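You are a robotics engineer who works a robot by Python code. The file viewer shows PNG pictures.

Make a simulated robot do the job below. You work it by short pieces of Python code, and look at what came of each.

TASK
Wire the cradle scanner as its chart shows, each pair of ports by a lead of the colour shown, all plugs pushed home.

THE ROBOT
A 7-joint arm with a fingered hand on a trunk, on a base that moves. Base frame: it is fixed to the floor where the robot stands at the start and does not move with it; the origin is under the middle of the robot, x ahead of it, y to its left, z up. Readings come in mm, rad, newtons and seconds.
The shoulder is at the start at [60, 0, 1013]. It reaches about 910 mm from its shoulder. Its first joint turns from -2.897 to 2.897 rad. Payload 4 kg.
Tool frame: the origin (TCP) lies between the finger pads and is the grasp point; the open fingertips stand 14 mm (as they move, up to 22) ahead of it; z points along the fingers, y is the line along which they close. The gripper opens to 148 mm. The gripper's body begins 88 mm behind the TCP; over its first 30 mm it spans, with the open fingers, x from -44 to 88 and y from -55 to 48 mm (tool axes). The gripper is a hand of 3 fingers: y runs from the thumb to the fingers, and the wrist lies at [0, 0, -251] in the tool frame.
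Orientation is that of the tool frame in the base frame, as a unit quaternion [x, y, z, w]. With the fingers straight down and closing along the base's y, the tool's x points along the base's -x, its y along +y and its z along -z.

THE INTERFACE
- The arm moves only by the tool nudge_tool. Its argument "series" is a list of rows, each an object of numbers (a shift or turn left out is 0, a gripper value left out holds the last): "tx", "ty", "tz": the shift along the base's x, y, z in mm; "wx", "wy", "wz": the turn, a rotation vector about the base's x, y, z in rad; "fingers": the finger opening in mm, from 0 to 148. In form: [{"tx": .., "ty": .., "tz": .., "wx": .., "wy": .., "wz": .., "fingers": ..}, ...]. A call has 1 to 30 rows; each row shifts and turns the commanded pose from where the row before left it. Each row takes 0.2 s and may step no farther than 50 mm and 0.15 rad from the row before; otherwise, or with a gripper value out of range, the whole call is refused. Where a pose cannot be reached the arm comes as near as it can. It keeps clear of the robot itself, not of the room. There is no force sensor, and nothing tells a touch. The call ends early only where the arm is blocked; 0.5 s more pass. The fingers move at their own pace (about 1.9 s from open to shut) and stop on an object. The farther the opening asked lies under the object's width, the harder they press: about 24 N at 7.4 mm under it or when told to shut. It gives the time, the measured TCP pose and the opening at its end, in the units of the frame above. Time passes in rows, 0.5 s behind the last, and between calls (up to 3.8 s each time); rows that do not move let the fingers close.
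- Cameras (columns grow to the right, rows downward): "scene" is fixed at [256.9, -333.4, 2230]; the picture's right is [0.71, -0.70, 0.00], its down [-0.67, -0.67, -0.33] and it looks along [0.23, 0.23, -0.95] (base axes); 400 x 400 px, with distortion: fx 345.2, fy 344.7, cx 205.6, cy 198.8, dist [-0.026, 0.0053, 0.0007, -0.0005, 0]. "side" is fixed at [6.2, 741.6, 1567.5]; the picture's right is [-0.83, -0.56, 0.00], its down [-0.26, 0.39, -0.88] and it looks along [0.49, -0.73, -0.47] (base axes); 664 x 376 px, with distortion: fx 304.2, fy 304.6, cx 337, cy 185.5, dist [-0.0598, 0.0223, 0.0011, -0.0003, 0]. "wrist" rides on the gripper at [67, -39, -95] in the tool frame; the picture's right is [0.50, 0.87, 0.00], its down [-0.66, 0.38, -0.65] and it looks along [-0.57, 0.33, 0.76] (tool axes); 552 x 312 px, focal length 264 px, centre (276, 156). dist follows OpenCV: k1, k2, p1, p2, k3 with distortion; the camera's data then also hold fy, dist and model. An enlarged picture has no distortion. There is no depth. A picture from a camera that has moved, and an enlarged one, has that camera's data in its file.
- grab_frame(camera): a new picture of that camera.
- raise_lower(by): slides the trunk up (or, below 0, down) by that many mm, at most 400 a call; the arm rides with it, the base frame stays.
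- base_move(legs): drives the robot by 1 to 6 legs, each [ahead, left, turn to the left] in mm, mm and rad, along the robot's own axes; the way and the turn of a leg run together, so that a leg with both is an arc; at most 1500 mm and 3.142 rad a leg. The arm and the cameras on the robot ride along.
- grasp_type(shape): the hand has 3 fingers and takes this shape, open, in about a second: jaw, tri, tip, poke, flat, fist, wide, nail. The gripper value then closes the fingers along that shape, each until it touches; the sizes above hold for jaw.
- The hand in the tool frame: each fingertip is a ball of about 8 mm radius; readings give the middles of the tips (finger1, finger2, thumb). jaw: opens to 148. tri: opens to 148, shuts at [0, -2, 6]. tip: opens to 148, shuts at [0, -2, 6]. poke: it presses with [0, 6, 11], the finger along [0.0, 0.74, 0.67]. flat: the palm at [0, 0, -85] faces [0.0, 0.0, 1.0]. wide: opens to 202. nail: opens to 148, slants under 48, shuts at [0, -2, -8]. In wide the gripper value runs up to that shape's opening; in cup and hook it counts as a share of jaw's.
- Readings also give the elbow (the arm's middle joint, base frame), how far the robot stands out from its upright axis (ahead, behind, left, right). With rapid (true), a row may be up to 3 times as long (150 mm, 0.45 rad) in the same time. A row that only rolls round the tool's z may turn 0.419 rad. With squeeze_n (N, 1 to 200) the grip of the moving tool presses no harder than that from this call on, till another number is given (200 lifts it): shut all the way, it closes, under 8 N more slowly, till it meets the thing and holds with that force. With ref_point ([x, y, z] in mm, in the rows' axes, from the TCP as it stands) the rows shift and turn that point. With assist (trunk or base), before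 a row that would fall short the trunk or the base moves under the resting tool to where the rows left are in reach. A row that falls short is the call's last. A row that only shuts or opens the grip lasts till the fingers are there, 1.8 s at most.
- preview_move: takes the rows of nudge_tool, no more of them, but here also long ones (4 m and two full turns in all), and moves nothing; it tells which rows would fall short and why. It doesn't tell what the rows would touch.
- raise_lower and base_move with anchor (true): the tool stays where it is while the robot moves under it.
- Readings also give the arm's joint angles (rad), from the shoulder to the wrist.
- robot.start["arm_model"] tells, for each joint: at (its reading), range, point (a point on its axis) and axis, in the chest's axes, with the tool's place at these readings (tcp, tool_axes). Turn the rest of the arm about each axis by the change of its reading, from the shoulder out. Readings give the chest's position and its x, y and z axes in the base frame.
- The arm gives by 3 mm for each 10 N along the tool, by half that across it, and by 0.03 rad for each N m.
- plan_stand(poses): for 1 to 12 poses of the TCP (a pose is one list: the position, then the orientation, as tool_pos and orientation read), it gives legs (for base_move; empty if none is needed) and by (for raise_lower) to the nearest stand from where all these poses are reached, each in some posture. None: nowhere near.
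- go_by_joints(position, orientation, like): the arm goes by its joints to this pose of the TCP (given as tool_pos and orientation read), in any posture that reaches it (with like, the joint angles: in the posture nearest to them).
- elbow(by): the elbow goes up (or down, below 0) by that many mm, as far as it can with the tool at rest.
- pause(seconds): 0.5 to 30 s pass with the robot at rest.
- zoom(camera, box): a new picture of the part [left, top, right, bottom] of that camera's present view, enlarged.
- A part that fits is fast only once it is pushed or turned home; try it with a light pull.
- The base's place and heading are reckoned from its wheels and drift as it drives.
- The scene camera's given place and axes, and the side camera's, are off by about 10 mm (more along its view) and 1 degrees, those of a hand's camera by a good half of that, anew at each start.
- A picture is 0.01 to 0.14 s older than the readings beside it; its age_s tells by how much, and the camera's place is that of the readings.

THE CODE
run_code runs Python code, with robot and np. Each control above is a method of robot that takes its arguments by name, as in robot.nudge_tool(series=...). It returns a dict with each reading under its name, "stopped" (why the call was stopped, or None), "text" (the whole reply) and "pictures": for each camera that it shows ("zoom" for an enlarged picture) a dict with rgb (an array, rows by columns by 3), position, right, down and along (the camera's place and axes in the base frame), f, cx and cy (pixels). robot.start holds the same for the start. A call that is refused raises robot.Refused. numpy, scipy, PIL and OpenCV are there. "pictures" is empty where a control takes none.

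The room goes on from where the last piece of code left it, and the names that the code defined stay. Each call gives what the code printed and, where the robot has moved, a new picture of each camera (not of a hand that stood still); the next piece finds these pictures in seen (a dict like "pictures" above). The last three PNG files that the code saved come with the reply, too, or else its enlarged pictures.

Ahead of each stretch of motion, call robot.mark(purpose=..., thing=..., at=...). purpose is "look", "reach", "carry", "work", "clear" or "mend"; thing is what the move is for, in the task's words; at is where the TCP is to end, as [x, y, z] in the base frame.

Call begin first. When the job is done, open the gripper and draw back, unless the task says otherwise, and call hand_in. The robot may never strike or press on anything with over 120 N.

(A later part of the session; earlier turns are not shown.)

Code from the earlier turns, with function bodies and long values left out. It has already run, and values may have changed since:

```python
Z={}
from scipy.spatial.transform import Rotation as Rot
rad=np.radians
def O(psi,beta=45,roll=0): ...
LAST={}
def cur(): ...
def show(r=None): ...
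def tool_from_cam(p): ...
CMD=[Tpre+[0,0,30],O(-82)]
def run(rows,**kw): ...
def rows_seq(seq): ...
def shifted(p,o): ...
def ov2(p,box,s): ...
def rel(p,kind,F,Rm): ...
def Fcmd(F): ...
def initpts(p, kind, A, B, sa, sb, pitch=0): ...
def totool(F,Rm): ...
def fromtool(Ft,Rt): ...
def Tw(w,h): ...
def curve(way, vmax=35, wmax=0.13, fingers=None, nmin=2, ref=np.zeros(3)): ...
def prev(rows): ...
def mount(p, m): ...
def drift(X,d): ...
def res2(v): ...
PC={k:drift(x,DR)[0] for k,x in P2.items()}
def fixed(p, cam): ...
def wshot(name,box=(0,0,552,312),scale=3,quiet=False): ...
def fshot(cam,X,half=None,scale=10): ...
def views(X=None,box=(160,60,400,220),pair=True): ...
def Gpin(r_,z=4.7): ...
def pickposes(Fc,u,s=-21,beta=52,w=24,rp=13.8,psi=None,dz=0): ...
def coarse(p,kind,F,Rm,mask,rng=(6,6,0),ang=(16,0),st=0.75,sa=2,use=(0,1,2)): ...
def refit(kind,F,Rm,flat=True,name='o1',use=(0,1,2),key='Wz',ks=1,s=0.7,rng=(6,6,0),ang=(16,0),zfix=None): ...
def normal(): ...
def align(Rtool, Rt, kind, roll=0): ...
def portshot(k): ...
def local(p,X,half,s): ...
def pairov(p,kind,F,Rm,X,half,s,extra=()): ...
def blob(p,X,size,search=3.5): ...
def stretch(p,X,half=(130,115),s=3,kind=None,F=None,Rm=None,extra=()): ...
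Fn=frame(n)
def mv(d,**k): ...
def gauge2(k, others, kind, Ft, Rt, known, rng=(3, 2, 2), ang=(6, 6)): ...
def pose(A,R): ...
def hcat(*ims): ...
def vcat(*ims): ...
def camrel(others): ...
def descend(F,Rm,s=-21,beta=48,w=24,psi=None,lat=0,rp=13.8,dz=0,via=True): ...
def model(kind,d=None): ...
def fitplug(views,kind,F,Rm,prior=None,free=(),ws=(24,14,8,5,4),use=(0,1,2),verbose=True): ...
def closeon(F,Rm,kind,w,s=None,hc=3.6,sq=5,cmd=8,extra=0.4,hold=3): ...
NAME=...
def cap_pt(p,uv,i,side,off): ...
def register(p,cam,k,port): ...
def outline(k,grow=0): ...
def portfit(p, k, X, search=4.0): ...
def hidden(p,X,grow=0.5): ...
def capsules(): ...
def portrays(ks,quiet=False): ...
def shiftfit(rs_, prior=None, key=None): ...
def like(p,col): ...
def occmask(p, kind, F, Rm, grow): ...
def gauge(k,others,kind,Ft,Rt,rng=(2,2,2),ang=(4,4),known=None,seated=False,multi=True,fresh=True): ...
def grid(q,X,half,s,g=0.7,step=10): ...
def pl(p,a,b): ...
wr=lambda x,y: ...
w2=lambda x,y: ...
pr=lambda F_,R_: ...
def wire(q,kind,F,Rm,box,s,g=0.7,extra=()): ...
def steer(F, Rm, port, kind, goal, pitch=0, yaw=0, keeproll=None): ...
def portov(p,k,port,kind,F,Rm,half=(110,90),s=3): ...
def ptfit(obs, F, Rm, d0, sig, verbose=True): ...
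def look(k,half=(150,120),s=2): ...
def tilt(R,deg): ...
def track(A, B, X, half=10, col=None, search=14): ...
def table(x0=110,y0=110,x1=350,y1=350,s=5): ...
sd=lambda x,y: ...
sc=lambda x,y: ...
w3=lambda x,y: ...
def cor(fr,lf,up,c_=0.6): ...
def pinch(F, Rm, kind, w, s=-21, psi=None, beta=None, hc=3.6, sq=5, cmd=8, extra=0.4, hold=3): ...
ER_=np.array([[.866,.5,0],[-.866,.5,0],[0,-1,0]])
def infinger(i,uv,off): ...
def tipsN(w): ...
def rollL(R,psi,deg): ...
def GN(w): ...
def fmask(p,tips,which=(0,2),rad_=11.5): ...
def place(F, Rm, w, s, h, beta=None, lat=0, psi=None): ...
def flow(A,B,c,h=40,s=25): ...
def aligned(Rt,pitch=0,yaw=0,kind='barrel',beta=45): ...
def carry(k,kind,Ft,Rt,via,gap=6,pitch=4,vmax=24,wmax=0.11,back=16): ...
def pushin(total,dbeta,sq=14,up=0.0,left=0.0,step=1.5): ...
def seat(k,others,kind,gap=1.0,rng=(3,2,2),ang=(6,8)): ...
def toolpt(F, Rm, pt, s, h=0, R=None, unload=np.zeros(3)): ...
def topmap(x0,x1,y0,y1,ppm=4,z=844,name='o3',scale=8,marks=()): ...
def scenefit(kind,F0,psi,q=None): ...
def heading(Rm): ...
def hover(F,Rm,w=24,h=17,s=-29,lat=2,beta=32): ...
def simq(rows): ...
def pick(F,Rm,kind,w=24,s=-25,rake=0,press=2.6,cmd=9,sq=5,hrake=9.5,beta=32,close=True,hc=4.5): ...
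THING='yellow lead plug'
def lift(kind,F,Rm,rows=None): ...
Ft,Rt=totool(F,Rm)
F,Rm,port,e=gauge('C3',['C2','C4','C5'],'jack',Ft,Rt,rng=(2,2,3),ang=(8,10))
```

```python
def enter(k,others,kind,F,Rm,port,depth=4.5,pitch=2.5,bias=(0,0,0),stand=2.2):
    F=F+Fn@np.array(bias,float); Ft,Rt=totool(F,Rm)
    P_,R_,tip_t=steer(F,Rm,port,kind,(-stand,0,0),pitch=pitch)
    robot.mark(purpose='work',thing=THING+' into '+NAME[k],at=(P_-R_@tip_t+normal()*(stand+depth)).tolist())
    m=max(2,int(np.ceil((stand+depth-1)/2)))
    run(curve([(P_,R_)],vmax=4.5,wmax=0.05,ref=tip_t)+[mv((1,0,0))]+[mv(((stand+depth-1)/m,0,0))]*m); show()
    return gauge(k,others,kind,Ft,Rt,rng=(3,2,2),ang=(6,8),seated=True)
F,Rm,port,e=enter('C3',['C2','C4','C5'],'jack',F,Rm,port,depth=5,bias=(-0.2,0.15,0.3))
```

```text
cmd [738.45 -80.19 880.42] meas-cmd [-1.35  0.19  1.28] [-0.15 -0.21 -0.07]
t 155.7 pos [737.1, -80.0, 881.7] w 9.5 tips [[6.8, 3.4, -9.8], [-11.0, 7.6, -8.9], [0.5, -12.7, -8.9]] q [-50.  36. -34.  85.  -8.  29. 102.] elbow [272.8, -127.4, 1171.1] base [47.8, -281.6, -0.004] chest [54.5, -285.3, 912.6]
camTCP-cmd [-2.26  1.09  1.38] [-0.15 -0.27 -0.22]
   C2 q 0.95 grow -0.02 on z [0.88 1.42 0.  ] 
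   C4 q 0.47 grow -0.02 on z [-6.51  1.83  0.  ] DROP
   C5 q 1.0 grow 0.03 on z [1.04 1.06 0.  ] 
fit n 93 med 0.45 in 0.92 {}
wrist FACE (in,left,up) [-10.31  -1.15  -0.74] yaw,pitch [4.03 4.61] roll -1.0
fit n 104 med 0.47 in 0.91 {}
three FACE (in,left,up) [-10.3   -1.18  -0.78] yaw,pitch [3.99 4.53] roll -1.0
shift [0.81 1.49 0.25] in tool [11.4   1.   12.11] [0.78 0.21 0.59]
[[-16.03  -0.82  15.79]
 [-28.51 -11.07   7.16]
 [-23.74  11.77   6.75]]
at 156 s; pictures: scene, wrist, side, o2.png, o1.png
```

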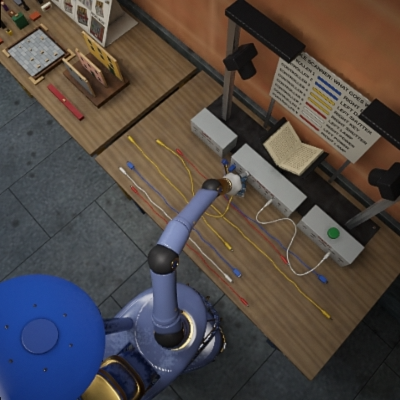

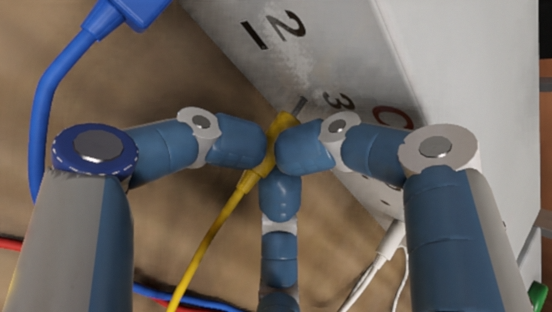

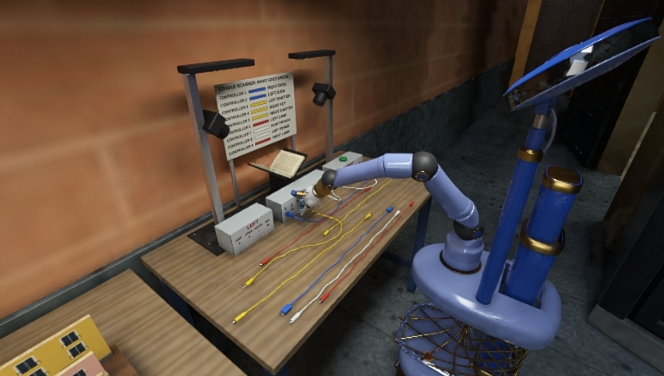

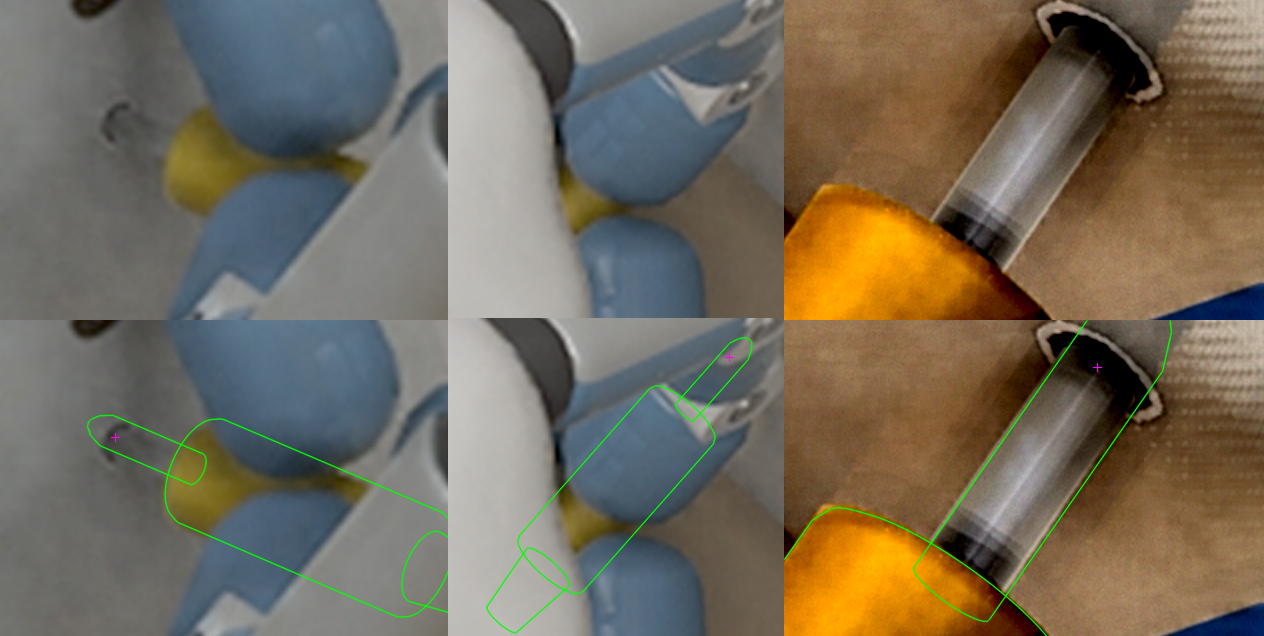

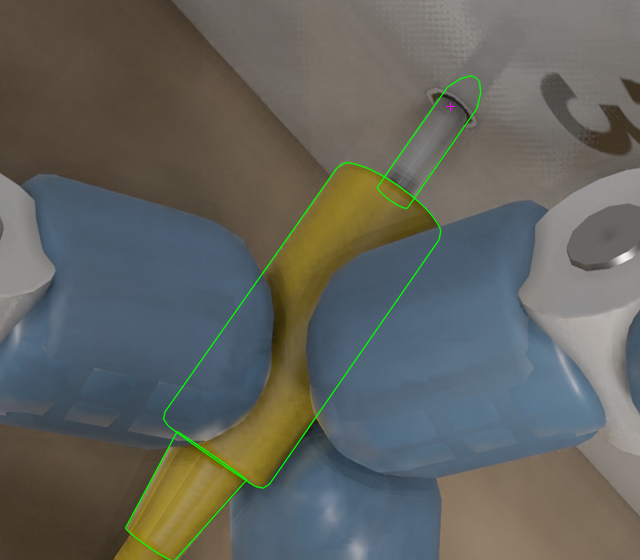

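```python
run([mv((1.2,1.2,0.9)),mv((1.8,1.0,0.7)),mv((1.8,0,0)),mv((1.7,0,0))]); show()
Ft,Rt=totool(F,Rm); F,Rm,port,e=gauge('C3',['C2','C4','C5'],'jack',Ft,Rt,rng=(4,2,3),ang=(6,8),seated=True)
```

```text
cmd [744.98 -78.09 882.02] meas-cmd [-1.58  0.69  0.58] [-0.11 -0.22 -0.18]
t 157.6 pos [743.4, -77.4, 882.6] w 9.0 tips [[6.8, 3.4, -9.8], [-11.1, 8.9, -7.8], [0.3, -13.4, -7.4]] q [-49.  37. -33.  83.  -8.  30. 102.] elbow [278.9, -131.9, 1164.5] base [47.7, -281.6, -0.004] chest [54.3, -285.3, 912.6]
camTCP-cmd [-1.99  0.25 -0.65] [-0.28 -0.31 -0.27]
   C2 q 1.0 grow -0.03 on z [0.64 0.87 0.  ] 
   C4 q 0.53 grow 0.01 on z [-1.06  2.9   0.  ] DROP
   C5 q 1.0 grow 0.02 on z [0.85 2.25 0.  ] 
fit n 96 med 0.34 in 0.93 {}
wrist FACE (in,left,up) [-9.63 -0.1  -0.15] yaw,pitch [1.54 3.53] roll -1.2
fit n 110 med 0.45 in 0.98 {}
three FACE (in,left,up) [-9.68 -0.03 -0.04] yaw,pitch [1.6  3.64] roll -1.2
shift [ 1.29  0.42 -1.28] in tool [6.66 0.65 8.76] [0.76 0.24 0.61]
[[-10.53  -0.38  15.53]
 [-21.53 -12.48   6.19]
 [-18.01  12.28   4.86]]
at 158 s; pictures: scene, wrist, side, o2.png, o1.png
```

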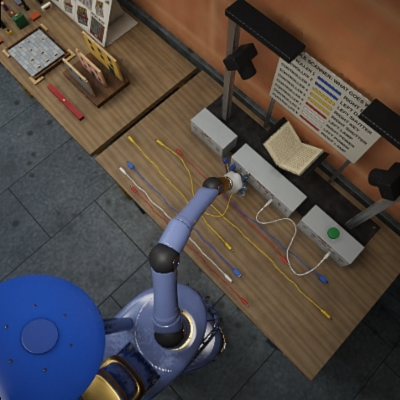

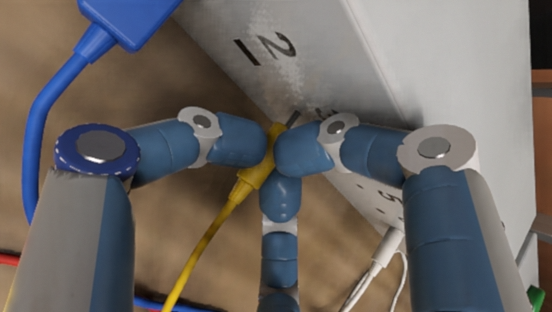

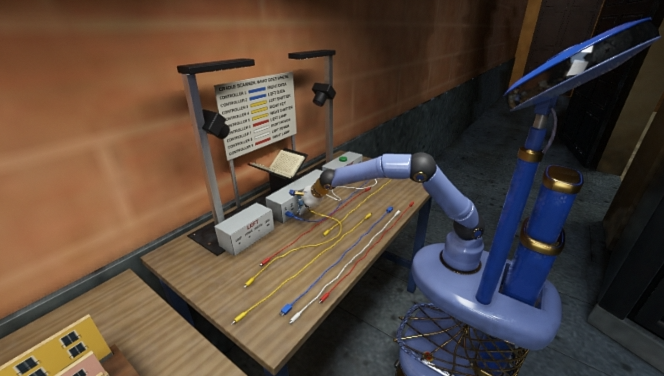

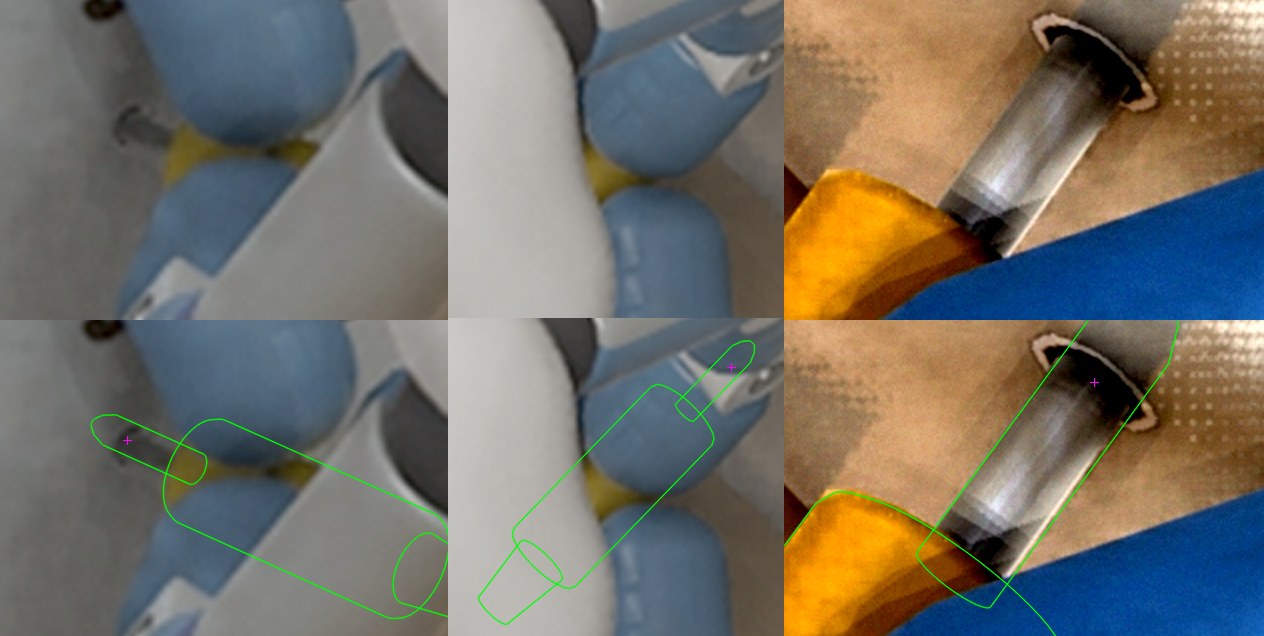

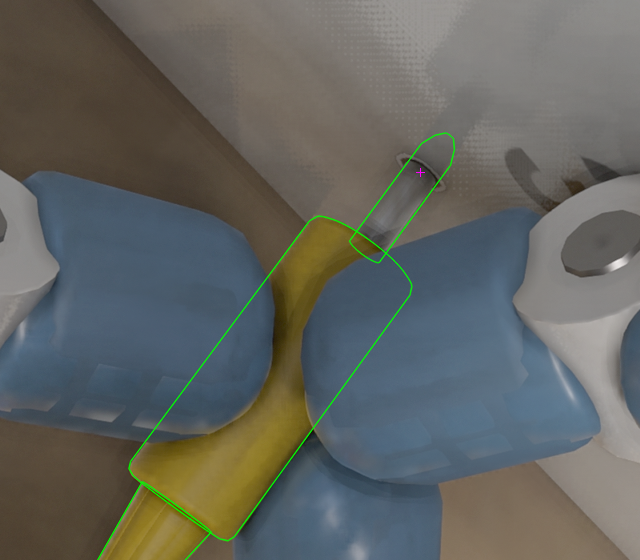

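```python
def betaof(R): return np.degrees(np.arcsin((R@ER_[0])[2]))
def toneck(k,F,Rm,port,beta=52,w=23,h=1.2,s=-35.5,sag=0,close=False,sq=8):
    Rn=O(np.degrees(np.arctan2(normal()[1],normal()[0])),beta); gap=-(F-port)@normal()
    u=Fn@Rot.from_euler('y',-sag,degrees=True).as_matrix()[:,0]; X=port+u*(s-gap)+[0,0,h]
    lag=tool_from_cam(Z['Wz'])[0]-CMD[0]; free=np.array([0.6,lag[1]*0.6+0.4,0.8])
    T1=X-Rn@np.array([0,0,-8.])-free
    robot.mark(purpose='work',thing=THING+': press it home in '+NAME[k],at=(T1+normal()*(gap+6)).tolist())
    rows=curve([(T1,Rn)],vmax=9,wmax=0.09); rows=[dict(fingers=w,tx=-0.7)]+rows; rows[-1]['tx']+=0.7
    if close: rows+=[dict(fingers=0,tx=0.01),dict(tx=0.01)]
    run(rows,squeeze_n=sq); show()
def regauge(k,others,kind,gap,pitch=0,rng=(2,2,3),ang=(8,16)):
    views(X=PC[k]-normal()*15,pair=False); gauge.rs=portrays(others)
    sh,_=shiftfit(gauge.rs,prior=(np.array([1.,1,0.3]),2.),key=k); R_=Fn@Rot.from_euler('y',-pitch,degrees=True).as_matrix(); Ft,Rt=totool(PC[k]+sh-R_[:,0]*gap,R_)
    return gauge(k,others,kind,Ft,Rt,rng=rng,ang=ang,seated=True,fresh=False)
toneck('C3',F,Rm,port,sag=3)
F,Rm,port,e=regauge('C3',['C2','C4','C5'],'jack',9.7,pitch=8)
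```

```text
cmd [723.95 -76.86 872.06] meas-cmd [-1.25 -0.04  0.54] [ 0.13 -0.04 -0.02]
t 159.8 pos [722.7, -76.9, 872.6] w 23.8 tips [[17.7, 9.8, -6.4], [-17.0, 10.1, -8.2], [0.2, -20.9, -7.9]] q [-61.  34. -44. 101. -14.   7. 106.] elbow [240.9, -115.7, 1174.6] base [47.9, -281.6, -0.004] chest [54.6, -285.4, 912.6]
camTCP-cmd [-1.54 -0.02  1.47] [ 0.17  0.14 -0.11]
   C2 q 1.0 grow -0.03 on z [1.41 0.23 0.  ] 
   C4 q 0.31 grow -0.05 on z [ 5.81 -1.72  0.  ] DROP
   C5 q 1.0 grow 0.06 on z [ 1.99 -0.87  0.  ] 
fit n 125 med 0.4 in 0.9 {}
wrist FACE (in,left,up) [-8.47 -2.14 -3.17] yaw,pitch [2.65 5.63] roll -0.1
fit n 255 med 0.14 in 0.93 {}
three FACE (in,left,up) [-9.87 -1.01 -1.55] yaw,pitch [3.44 7.36] roll -0.3
shift [1.03 0.39 0.54] in tool [20.21 12.02 20.73] [0.65 0.3  0.7 ]
[[-21.27   2.09  17.05]
 [-44.92 -14.18  -2.53]
 [-42.93  21.21  -3.35]]
at 160 s; pictures: scene, wrist, side, o2.png, o1.png
```

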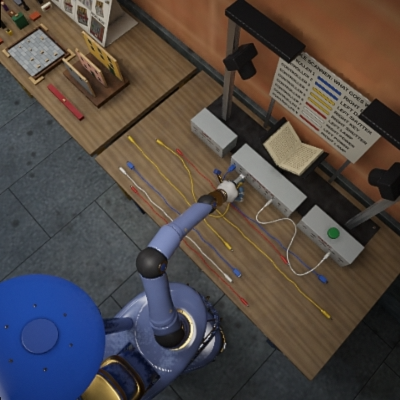

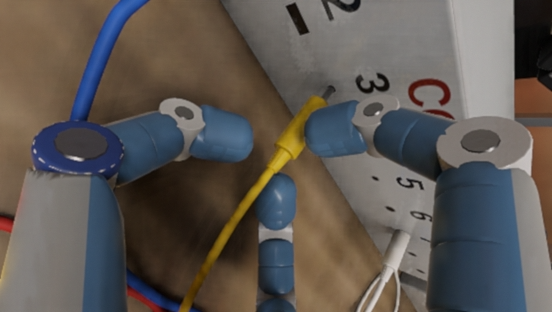

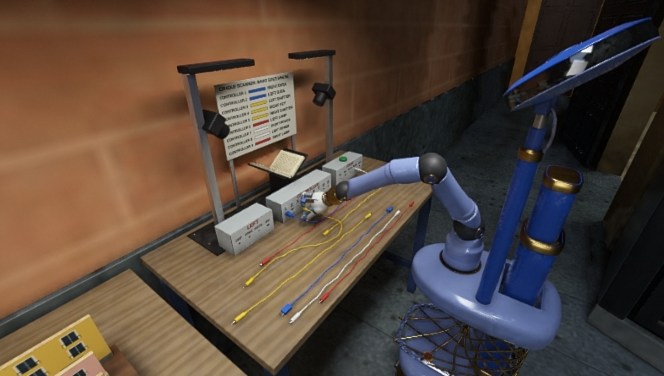

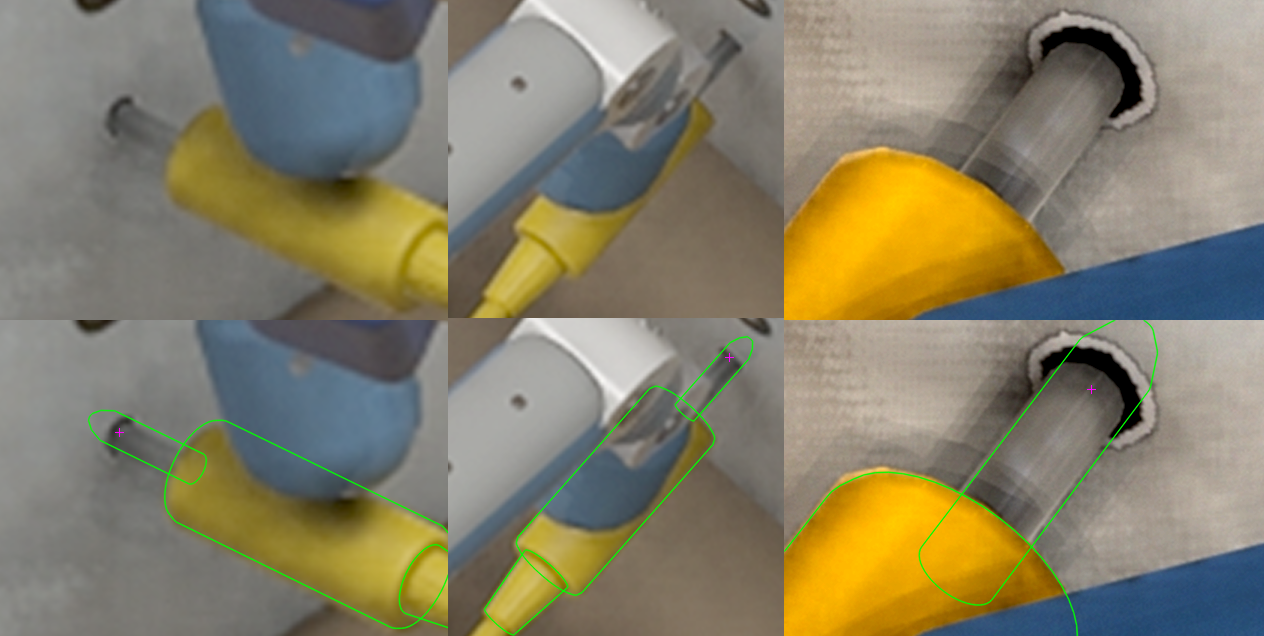

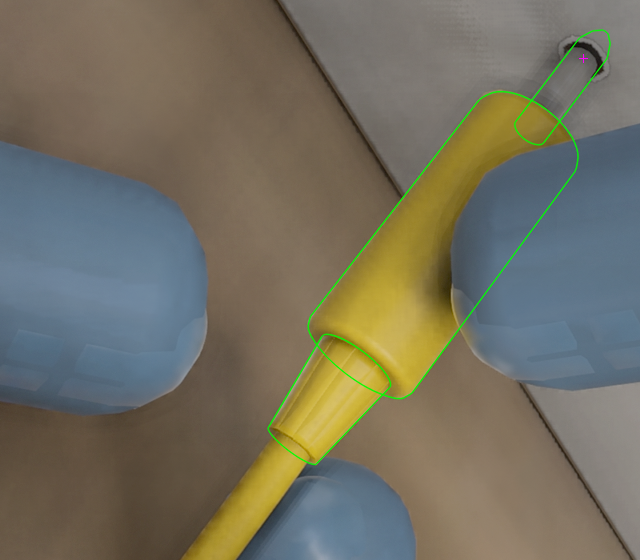

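```python
Gc=np.array([-4.55,-2.6,-8.3])
def neck(F,Rm,port,beta=65,s=-39,h=-3,sq=8,kind='jack'):
    Rn=O(np.degrees(np.arctan2(normal()[1],normal()[0])),beta); T,R=tool_from_cam(Z['Wz'])
    X=F+Rm@np.array([s,0,h]); T1=X-Rn@Gc-(T-CMD[0]); gap=np.linalg.norm(F-port)
    X2=port+Fn@np.array([s-gap+1.0,0,h]); d=X2-X; print('straighten',d@Fn)
    rows=curve([(T1,Rn)],vmax=6,wmax=0.09)+[dict(fingers=0,tx=0.01),dict(tx=0.01),dict(tx=0.01)]
    rows+=[dict(zip(('tx','ty','tz'),map(float,d*f))) for f in(0.45,0.55)]
    run(rows,squeeze_n=sq); show(); return gap
gap=neck(F,Rm,port)
F,Rm,port,e=regauge('C3',['C2','C4','C5'],'jack',gap,pitch=1,ang=(6,8))
```

```text
straighten [0.05 3.29 6.53]
cmd [726.38 -76.3  877.54] meas-cmd [-2.28  1.3   0.36] [ 0.31 -0.09 -0.18]
t 163.1 pos [724.1, -75.0, 877.9] w 3.2 tips [[4.8, 2.1, -10.3], [-8.8, 5.8, -8.3], [0.4, -9.9, -8.6]] q [-76.  47. -64. 108.  -6. -11. 112.] elbow [207.7, -46.3, 1129.7] base [47.7, -281.6, -0.004] chest [54.3, -285.3, 912.6]
camTCP-cmd [-2.56  0.39  0.47] [ 0.33 -0.07 -0.25]
   C2 q 1.0 grow -0.07 on z [0.41 0.92 0.  ] 
   C4 q 0.25 grow 0.23 on z [ 8.07 -4.59  0.  ] DROP
   C5 q 1.0 grow -0.12 on z [0.94 0.72 0.  ] 
fit n 67 med 0.04 in 0.94 {}
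wrist FACE (in,left,up) [-7.84 -1.15 -2.97] yaw,pitch [-2.67  4.84] roll -0.2
fit n 146 med 0.4 in 0.95 {}
three FACE (in,left,up) [-9.46 -0.07 -1.78] yaw,pitch [-1.45  5.99] roll -0.1
shift [ 0.76  0.83 -0.1 ] in tool [11.13  6.27 26.65] [0.44 0.27 0.86]
[[-35.58  -0.37  12.51]
 [-38.77 -10.37   2.88]
 [-39.33   7.82   3.29]]
at 163 s; pictures: scene, wrist, side, o2.png, o1.png
```

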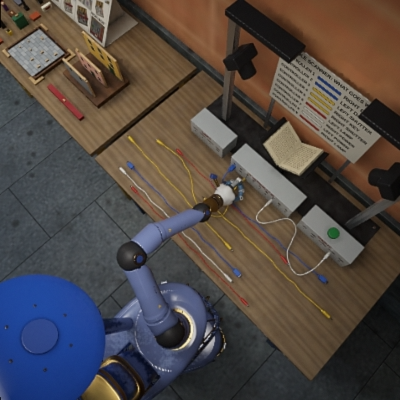

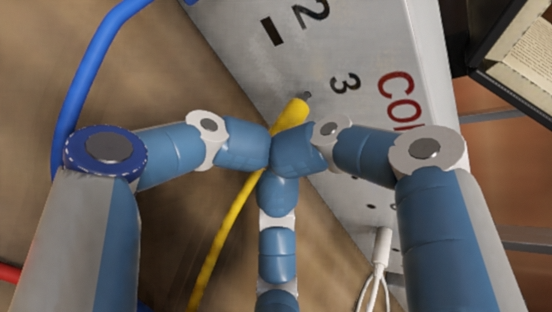

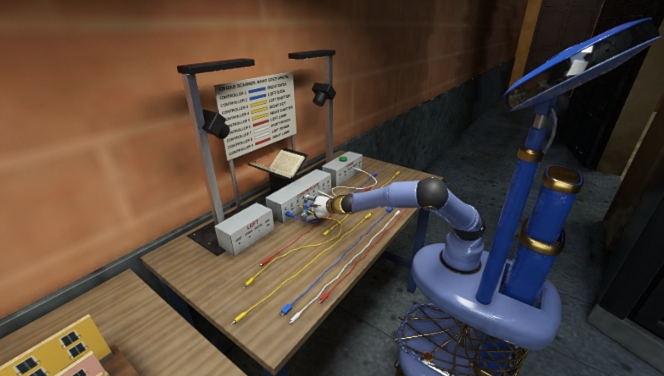

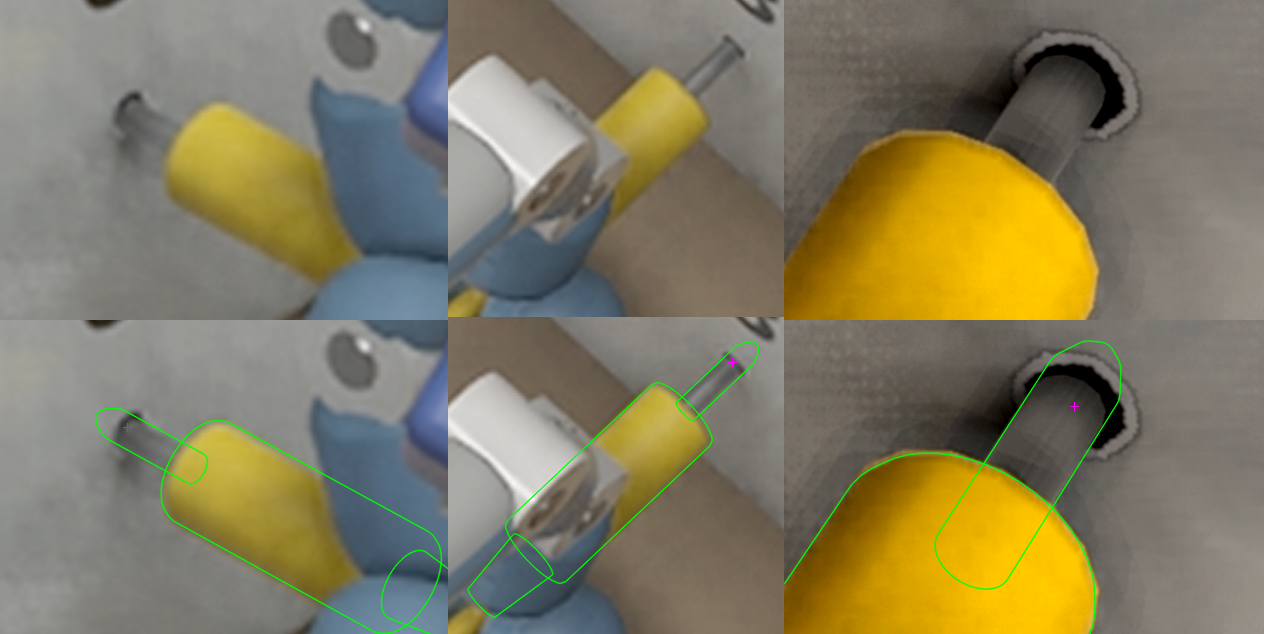

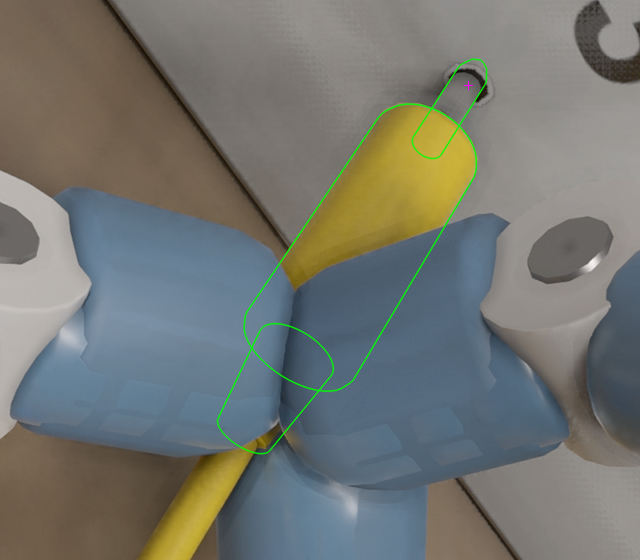

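```python
Gb=np.array([-5.93,-3.42,-8.3])
def tripod(F,Rm,port,beta=70,s=-25,h=-5,sq=6,w=23,lift=True):
    Rn=O(np.degrees(np.arctan2(normal()[1],normal()[0])),beta); T,R=tool_from_cam(Z['Wz'])
    X=F+Rm@np.array([s,0,h]); T1=X-Rn@Gb-(T-CMD[0]); gap=np.linalg.norm(F-port)
    X2=port+Fn@np.array([s-gap+0.5,0,h+1]); d=X2-X; print('straighten',d@Fn)
    rows=[] if LAST['width']>w-3 else [dict(fingers=w)]
    rows+=curve([(T1,Rn)],vmax=7,wmax=0.1)+[dict(fingers=0)]
    if lift: rows+=[dict(zip(('tx','ty','tz'),map(float,d*f))) for f in(0.45,0.55)]
    run(rows,squeeze_n=sq); show(); return gap
Rm_=Fn@Rot.from_euler('zy',[2,-7.5],degrees=True).as_matrix(); F_=port-Rm_[:,0]*9.6+[0,0,-0.3]
gap=tripod(F_,Rm_,port)
F,Rm,port,e=regauge('C3',['C2','C4','C5'],'jack',gap,pitch=1,ang=(6,8))
```

```text
straighten [-0.51  1.21  5.77]
cmd [741.38 -76.51 879.26] meas-cmd [-0.48  0.11  0.64] [ 0.26 -0.04 -0.18]
t 166.9 pos [740.9, -76.4, 879.9] w 10.9 tips [[10.0, 6.0, -8.6], [-10.5, 6.9, -8.5], [-0.7, -13.0, -8.9]] q [-76.  54. -67. 107.  -4. -16. 116.] elbow [212.8, -21.5, 1101.5] base [47.8, -281.6, -0.004] chest [54.5, -285.3, 912.0]
camTCP-cmd [-0.06 -0.15  1.27] [ 0.27 -0.   -0.34]
   C2 q 1.0 grow -0.08 on z [1.49 0.52 0.  ] 
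   C4 q 0.34 grow 0.08 on z [-4.2   3.86  0.  ] DROP
   C5 q 1.0 grow 0.04 on z [2.11 0.26 0.  ] 
fit n 93 med 0.33 in 0.9 {}
wrist FACE (in,left,up) [-9.96 -0.13  0.47] yaw,pitch [-0.08 -1.6 ] roll -0.1
fit n 116 med 0.25 in 0.95 {}
three FACE (in,left,up) [-10.17  -0.02   0.57] yaw,pitch [-0.48 -1.99] roll -0.2
shift [ 1.87  0.42 -0.1 ] in tool [ 3.93  2.04 11.64] [0.27 0.16 0.95]
[[-17.01  -0.5   13.14]
 [-22.24 -11.47  -3.4 ]
 [-23.13  10.67  -4.56]]
at 167 s; pictures: scene, wrist, side, o2.png, o1.png
```

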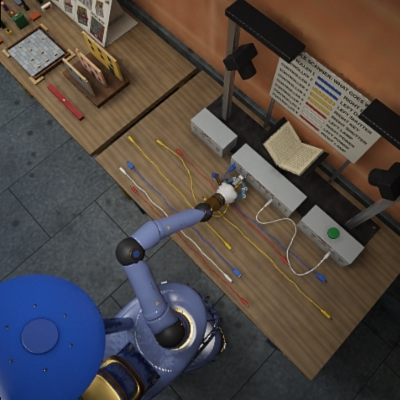

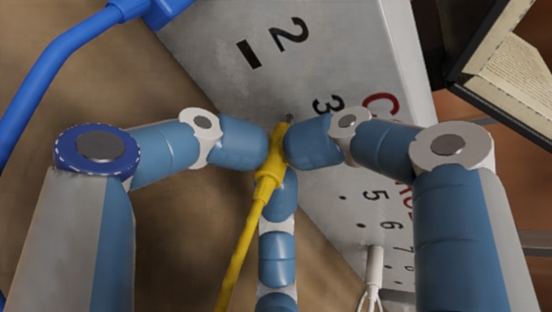

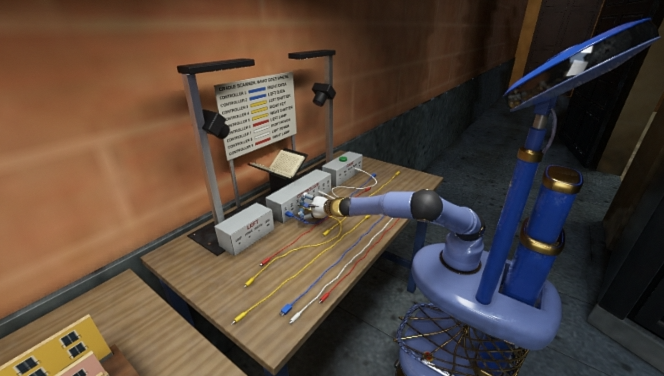

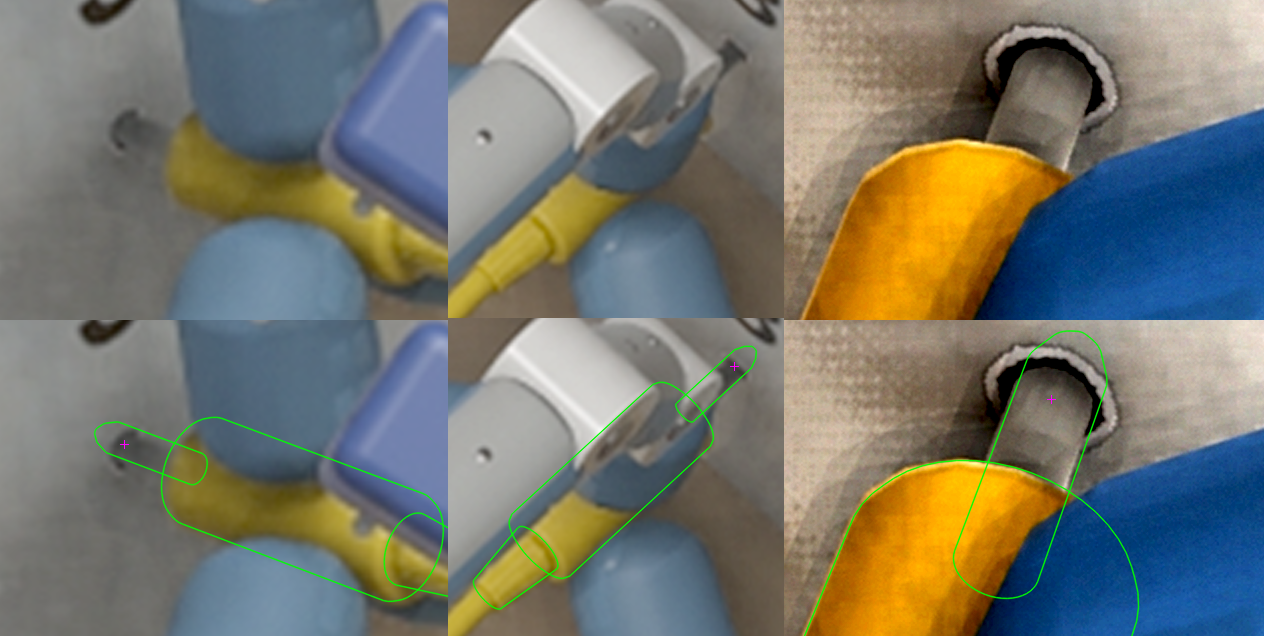

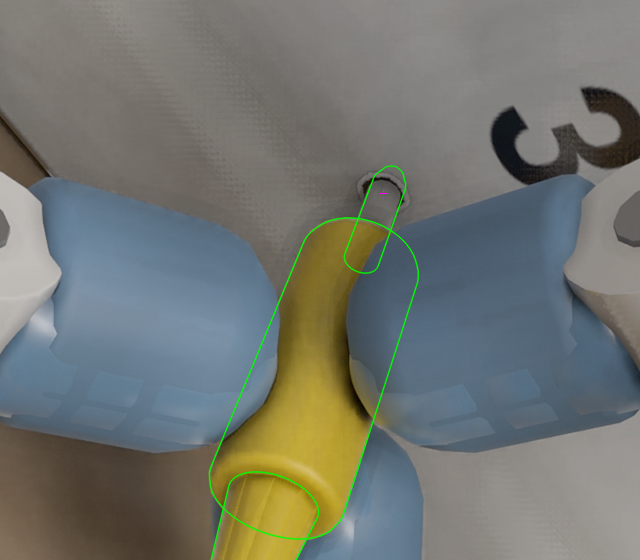

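```python
def press(total,sq=18,left=-1.2,up=-1.5,step=2.2):
    k=int(np.ceil(total/step)); rows=[mv((0.3,left*0.2,up*0.4))]+[mv(((total-0.3)/k,left*0.4*(i<2),up*0.3*(i<2))) for i in range(k)]
    run(rows,squeeze_n=sq); show()
press(14.5,up=-2.0)
F,Rm,port,e=regauge('C3',['C2','C4','C5'],'jack',1.0,pitch=0,rng=(3,2,2),ang=(4,4))
```

```text
cmd [755.86 -77.92 877.26] meas-cmd [-5.06  1.42  1.84] [ 0.28 -0.28 -0.12]
t 168.8 pos [750.8, -76.5, 879.1] w 12.0 tips [[9.7, 6.2, -11.6], [-11.0, 5.8, -9.8], [-0.4, -11.0, -10.1]] q [-74.  54. -67. 105.  -4. -15. 116.] elbow [223.9, -23.8, 1097.5] base [47.7, -281.6, -0.004] chest [51.9, -284.2, 912.6]
camTCP-cmd [-5.65  2.63  3.72] [ 0.23 -0.23 -0.32]
   C2 q 0.85 grow -0.06 on z [2.38 1.86 0.  ] 
   C4 q 1.0 grow -0.01 on z [2.83 0.56 0.  ] 
   C5 q 1.0 grow 0.06 on z [3.1  0.16 0.  ] 
fit n 91 med 0.48 in 0.91 {}
wrist FACE (in,left,up) [-3.01 -0.43 -0.18] yaw,pitch [-0.23 -1.62] roll 0.1
fit n 111 med 0.48 in 0.95 {}
three FACE (in,left,up) [-3.35 -0.25 -0.03] yaw,pitch [-0.88 -2.28] roll 0.1
shift [1.55 2.17 0.86] in tool [3.11 1.57 9.44] [0.26 0.16 0.95]
[[-17.64  -0.94  13.97]
 [-21.28 -10.92  -3.89]
 [-21.53   8.93  -2.99]]
at 169 s; pictures: scene, wrist, side, o2.png, o1.png
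```

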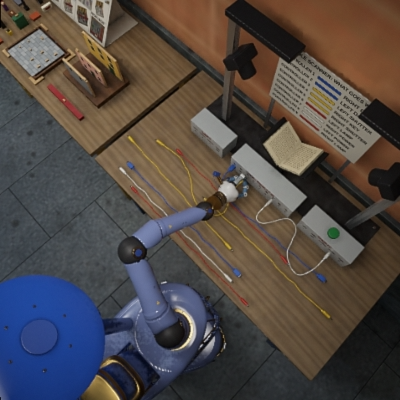

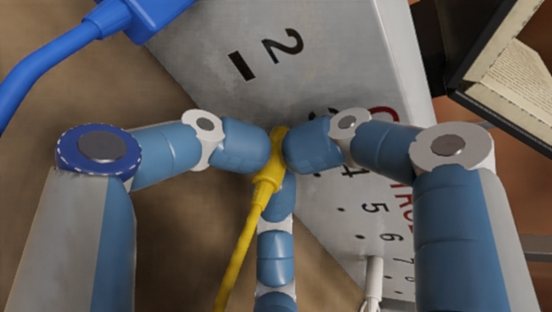

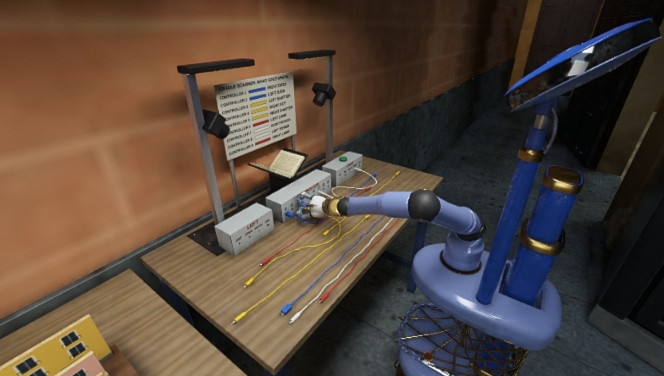

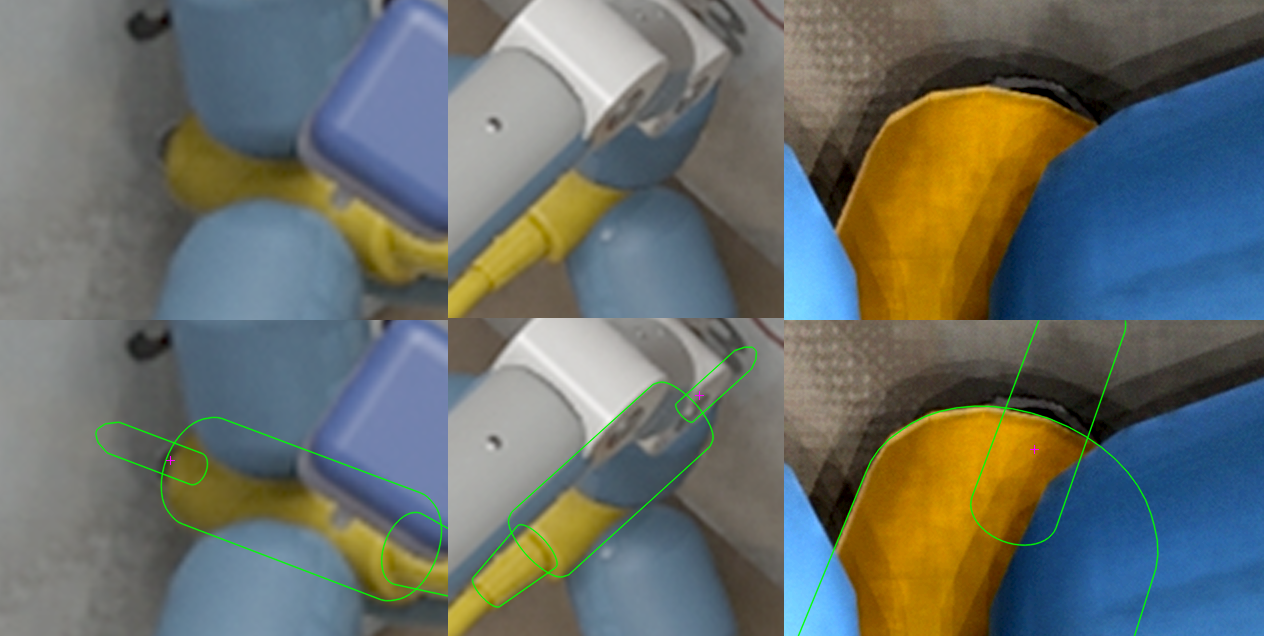

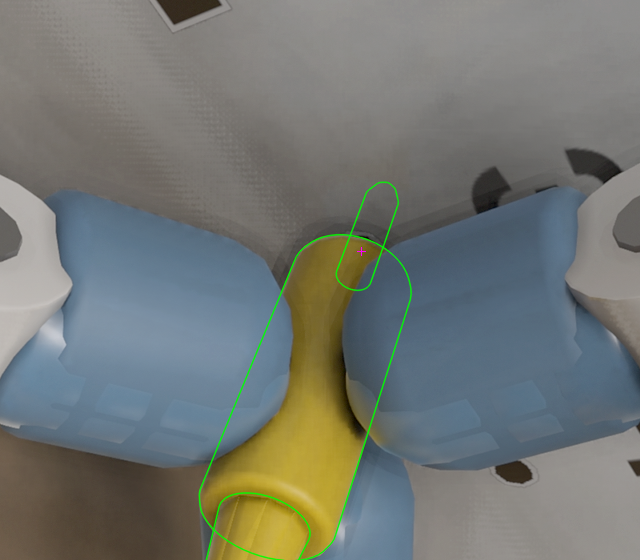

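```python
press(6,up=-1.3,left=-0.6,step=2)
F,Rm,port,e=regauge('C3',['C2','C4','C5'],'jack',0.0,pitch=0,rng=(2,2,2),ang=(2,2))
```

```text
cmd [761.85 -78.61 875.96] meas-cmd [-6.05  1.71  4.04] [ 0.34 -0.43 -0.35]
t 170.1 pos [755.8, -76.9, 880.0] w 12.4 tips [[9.7, 6.2, -11.6], [-11.0, 5.8, -9.8], [-0.4, -11.0, -10.1]] q [-73.  55. -66. 104.  -4. -15. 116.] elbow [227.0, -26.2, 1095.8] base [47.7, -281.6, -0.004] chest [51.6, -284.2, 912.5]
camTCP-cmd [-7.7   2.2   3.19] [ 0.31 -0.29 -0.26]
   C2 q 1.0 grow -0.08 on z [-0.32  1.61  0.  ] 
   C4 q 1.0 grow 0.05 on z [0.12 2.04 0.  ] 
   C5 q 1.0 grow 0.06 on z [0.32 2.24 0.  ] 
fit n 93 med 0.42 in 0.94 {}
wrist FACE (in,left,up) [ 1.41 -0.62 -0.51] yaw,pitch [ 0.03 -0.8 ] roll 0.1
fit n 113 med 0.48 in 0.96 {}
three FACE (in,left,up) [ 1.18 -0.5  -0.43] yaw,pitch [-0.49 -1.38] roll 0.1
shift [ 0.69  1.26 -0.61] in tool [2.92 1.61 9.2 ] [0.27 0.16 0.95]
[[-17.17  -0.73  14.29]
 [-21.12 -10.66  -3.53]
 [-21.25   9.19  -2.59]]
at 170 s; pictures: scene, wrist, side, o2.png, o1.png
```

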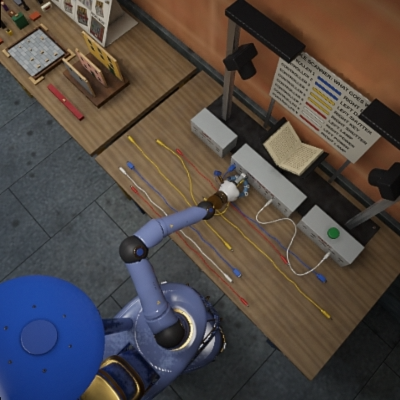

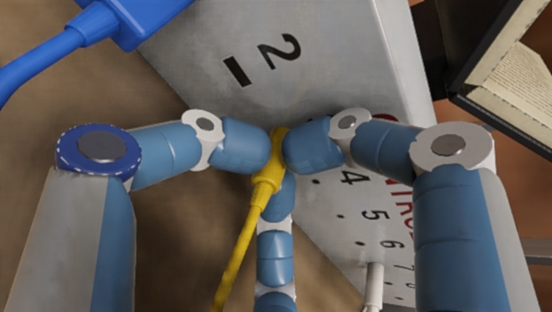

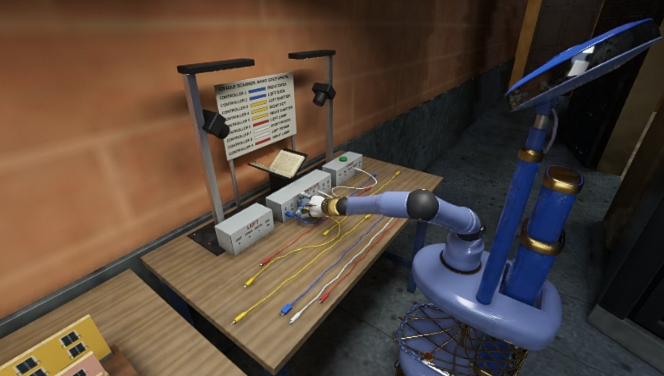

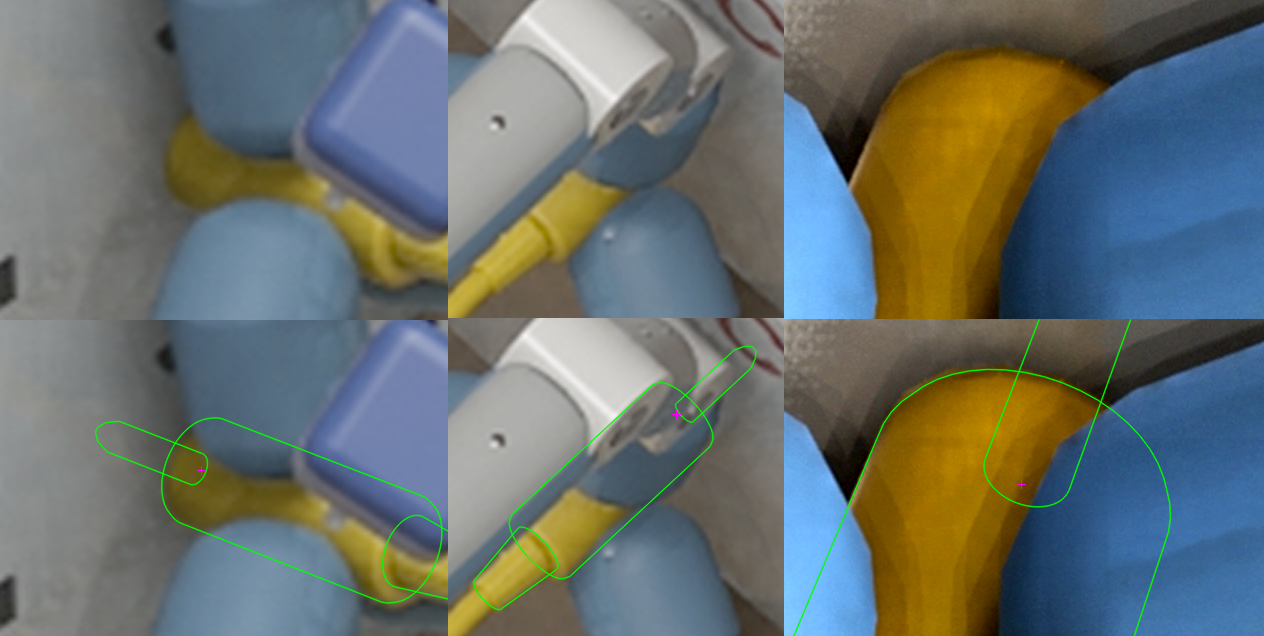

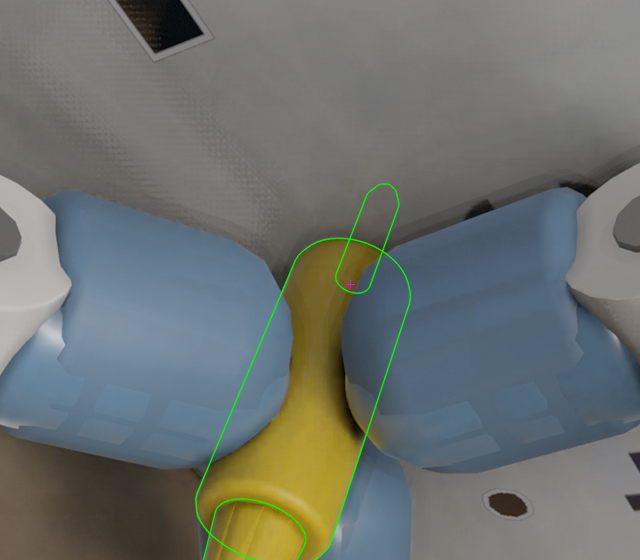

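```python
def pull(k,kind,others,extra=1.6,track_col=None):
    lag=((tool_from_cam(Z['Wz'])[0]+cur()[0])/2-CMD[0])@Fn; d=np.array([lag[0]+0.4-extra,lag[1]-0.5,lag[2]-0.8]); A=Z['hS'],Z['hD']
    robot.mark(purpose='work',thing='light pull on the '+THING+' in '+NAME[k],at=(CMD[0]+Fn@d).tolist())
    run([mv(d*f) for f in(0.35,0.4,0.25)]); show()
    out=regauge(k,others,kind,0.0,pitch=0,rng=(2,2,2),ang=(2,2))
    if track_col: print('moved: side',track(A[1],Z['hD'],PC[k]+[-2,5,0],half=8,col=track_col))
    return out
F,Rm,port,e=pull('C3','jack',['C2','C4','C5'],track_col='Y')
q=topmap(480,780,-200,460,ppm=2)
```

```text
cmd [753.77 -77.14 878.78] meas-cmd [-0.77  0.64  0.32] [ 0.34 -0.14 -0.26]
t 171.2 pos [753.0, -76.5, 879.1] w 10.6 tips [[11.0, 5.0, -9.9], [-11.5, 6.1, -9.0], [0.0, -11.5, -10.0]] q [-74.  54. -66. 105.  -4. -15. 116.] elbow [227.2, -23.5, 1097.2] base [48.0, -281.6, -0.004] chest [53.6, -285.1, 912.5]
camTCP-cmd [0.32 0.39 1.32] [ 0.2  -0.15 -0.34]
   C2 q 1.0 grow -0.08 on z [1.74 1.17 0.  ] 
   C4 q 1.0 grow 0.06 on z [2.29 1.07 0.  ] 
   C5 q 1.0 grow 0.04 on z [2.57 0.86 0.  ] 
fit n 89 med 0.12 in 0.96 {}
wrist FACE (in,left,up) [ 1.3  -0.63 -0.43] yaw,pitch [-0.17 -2.21] roll 0.1
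fit n 108 med 0.47 in 0.95 {}
three FACE (in,left,up) [ 1.09 -0.51 -0.32] yaw,pitch [-0.57 -2.63] roll 0.1
shift [ 2.26  1.02 -0.15] in tool [ 3.15  1.59 10.77] [0.25 0.15 0.96]
[[-17.23   0.85  14.24]
 [-21.93 -11.31  -4.15]
 [-22.62   9.68  -2.67]]
moved: side (-0.0, array([ 0.2, -0.4]), 1.0)
at 171 s; pictures: scene, wrist, side, o2.png, o1.png, o3.png
```

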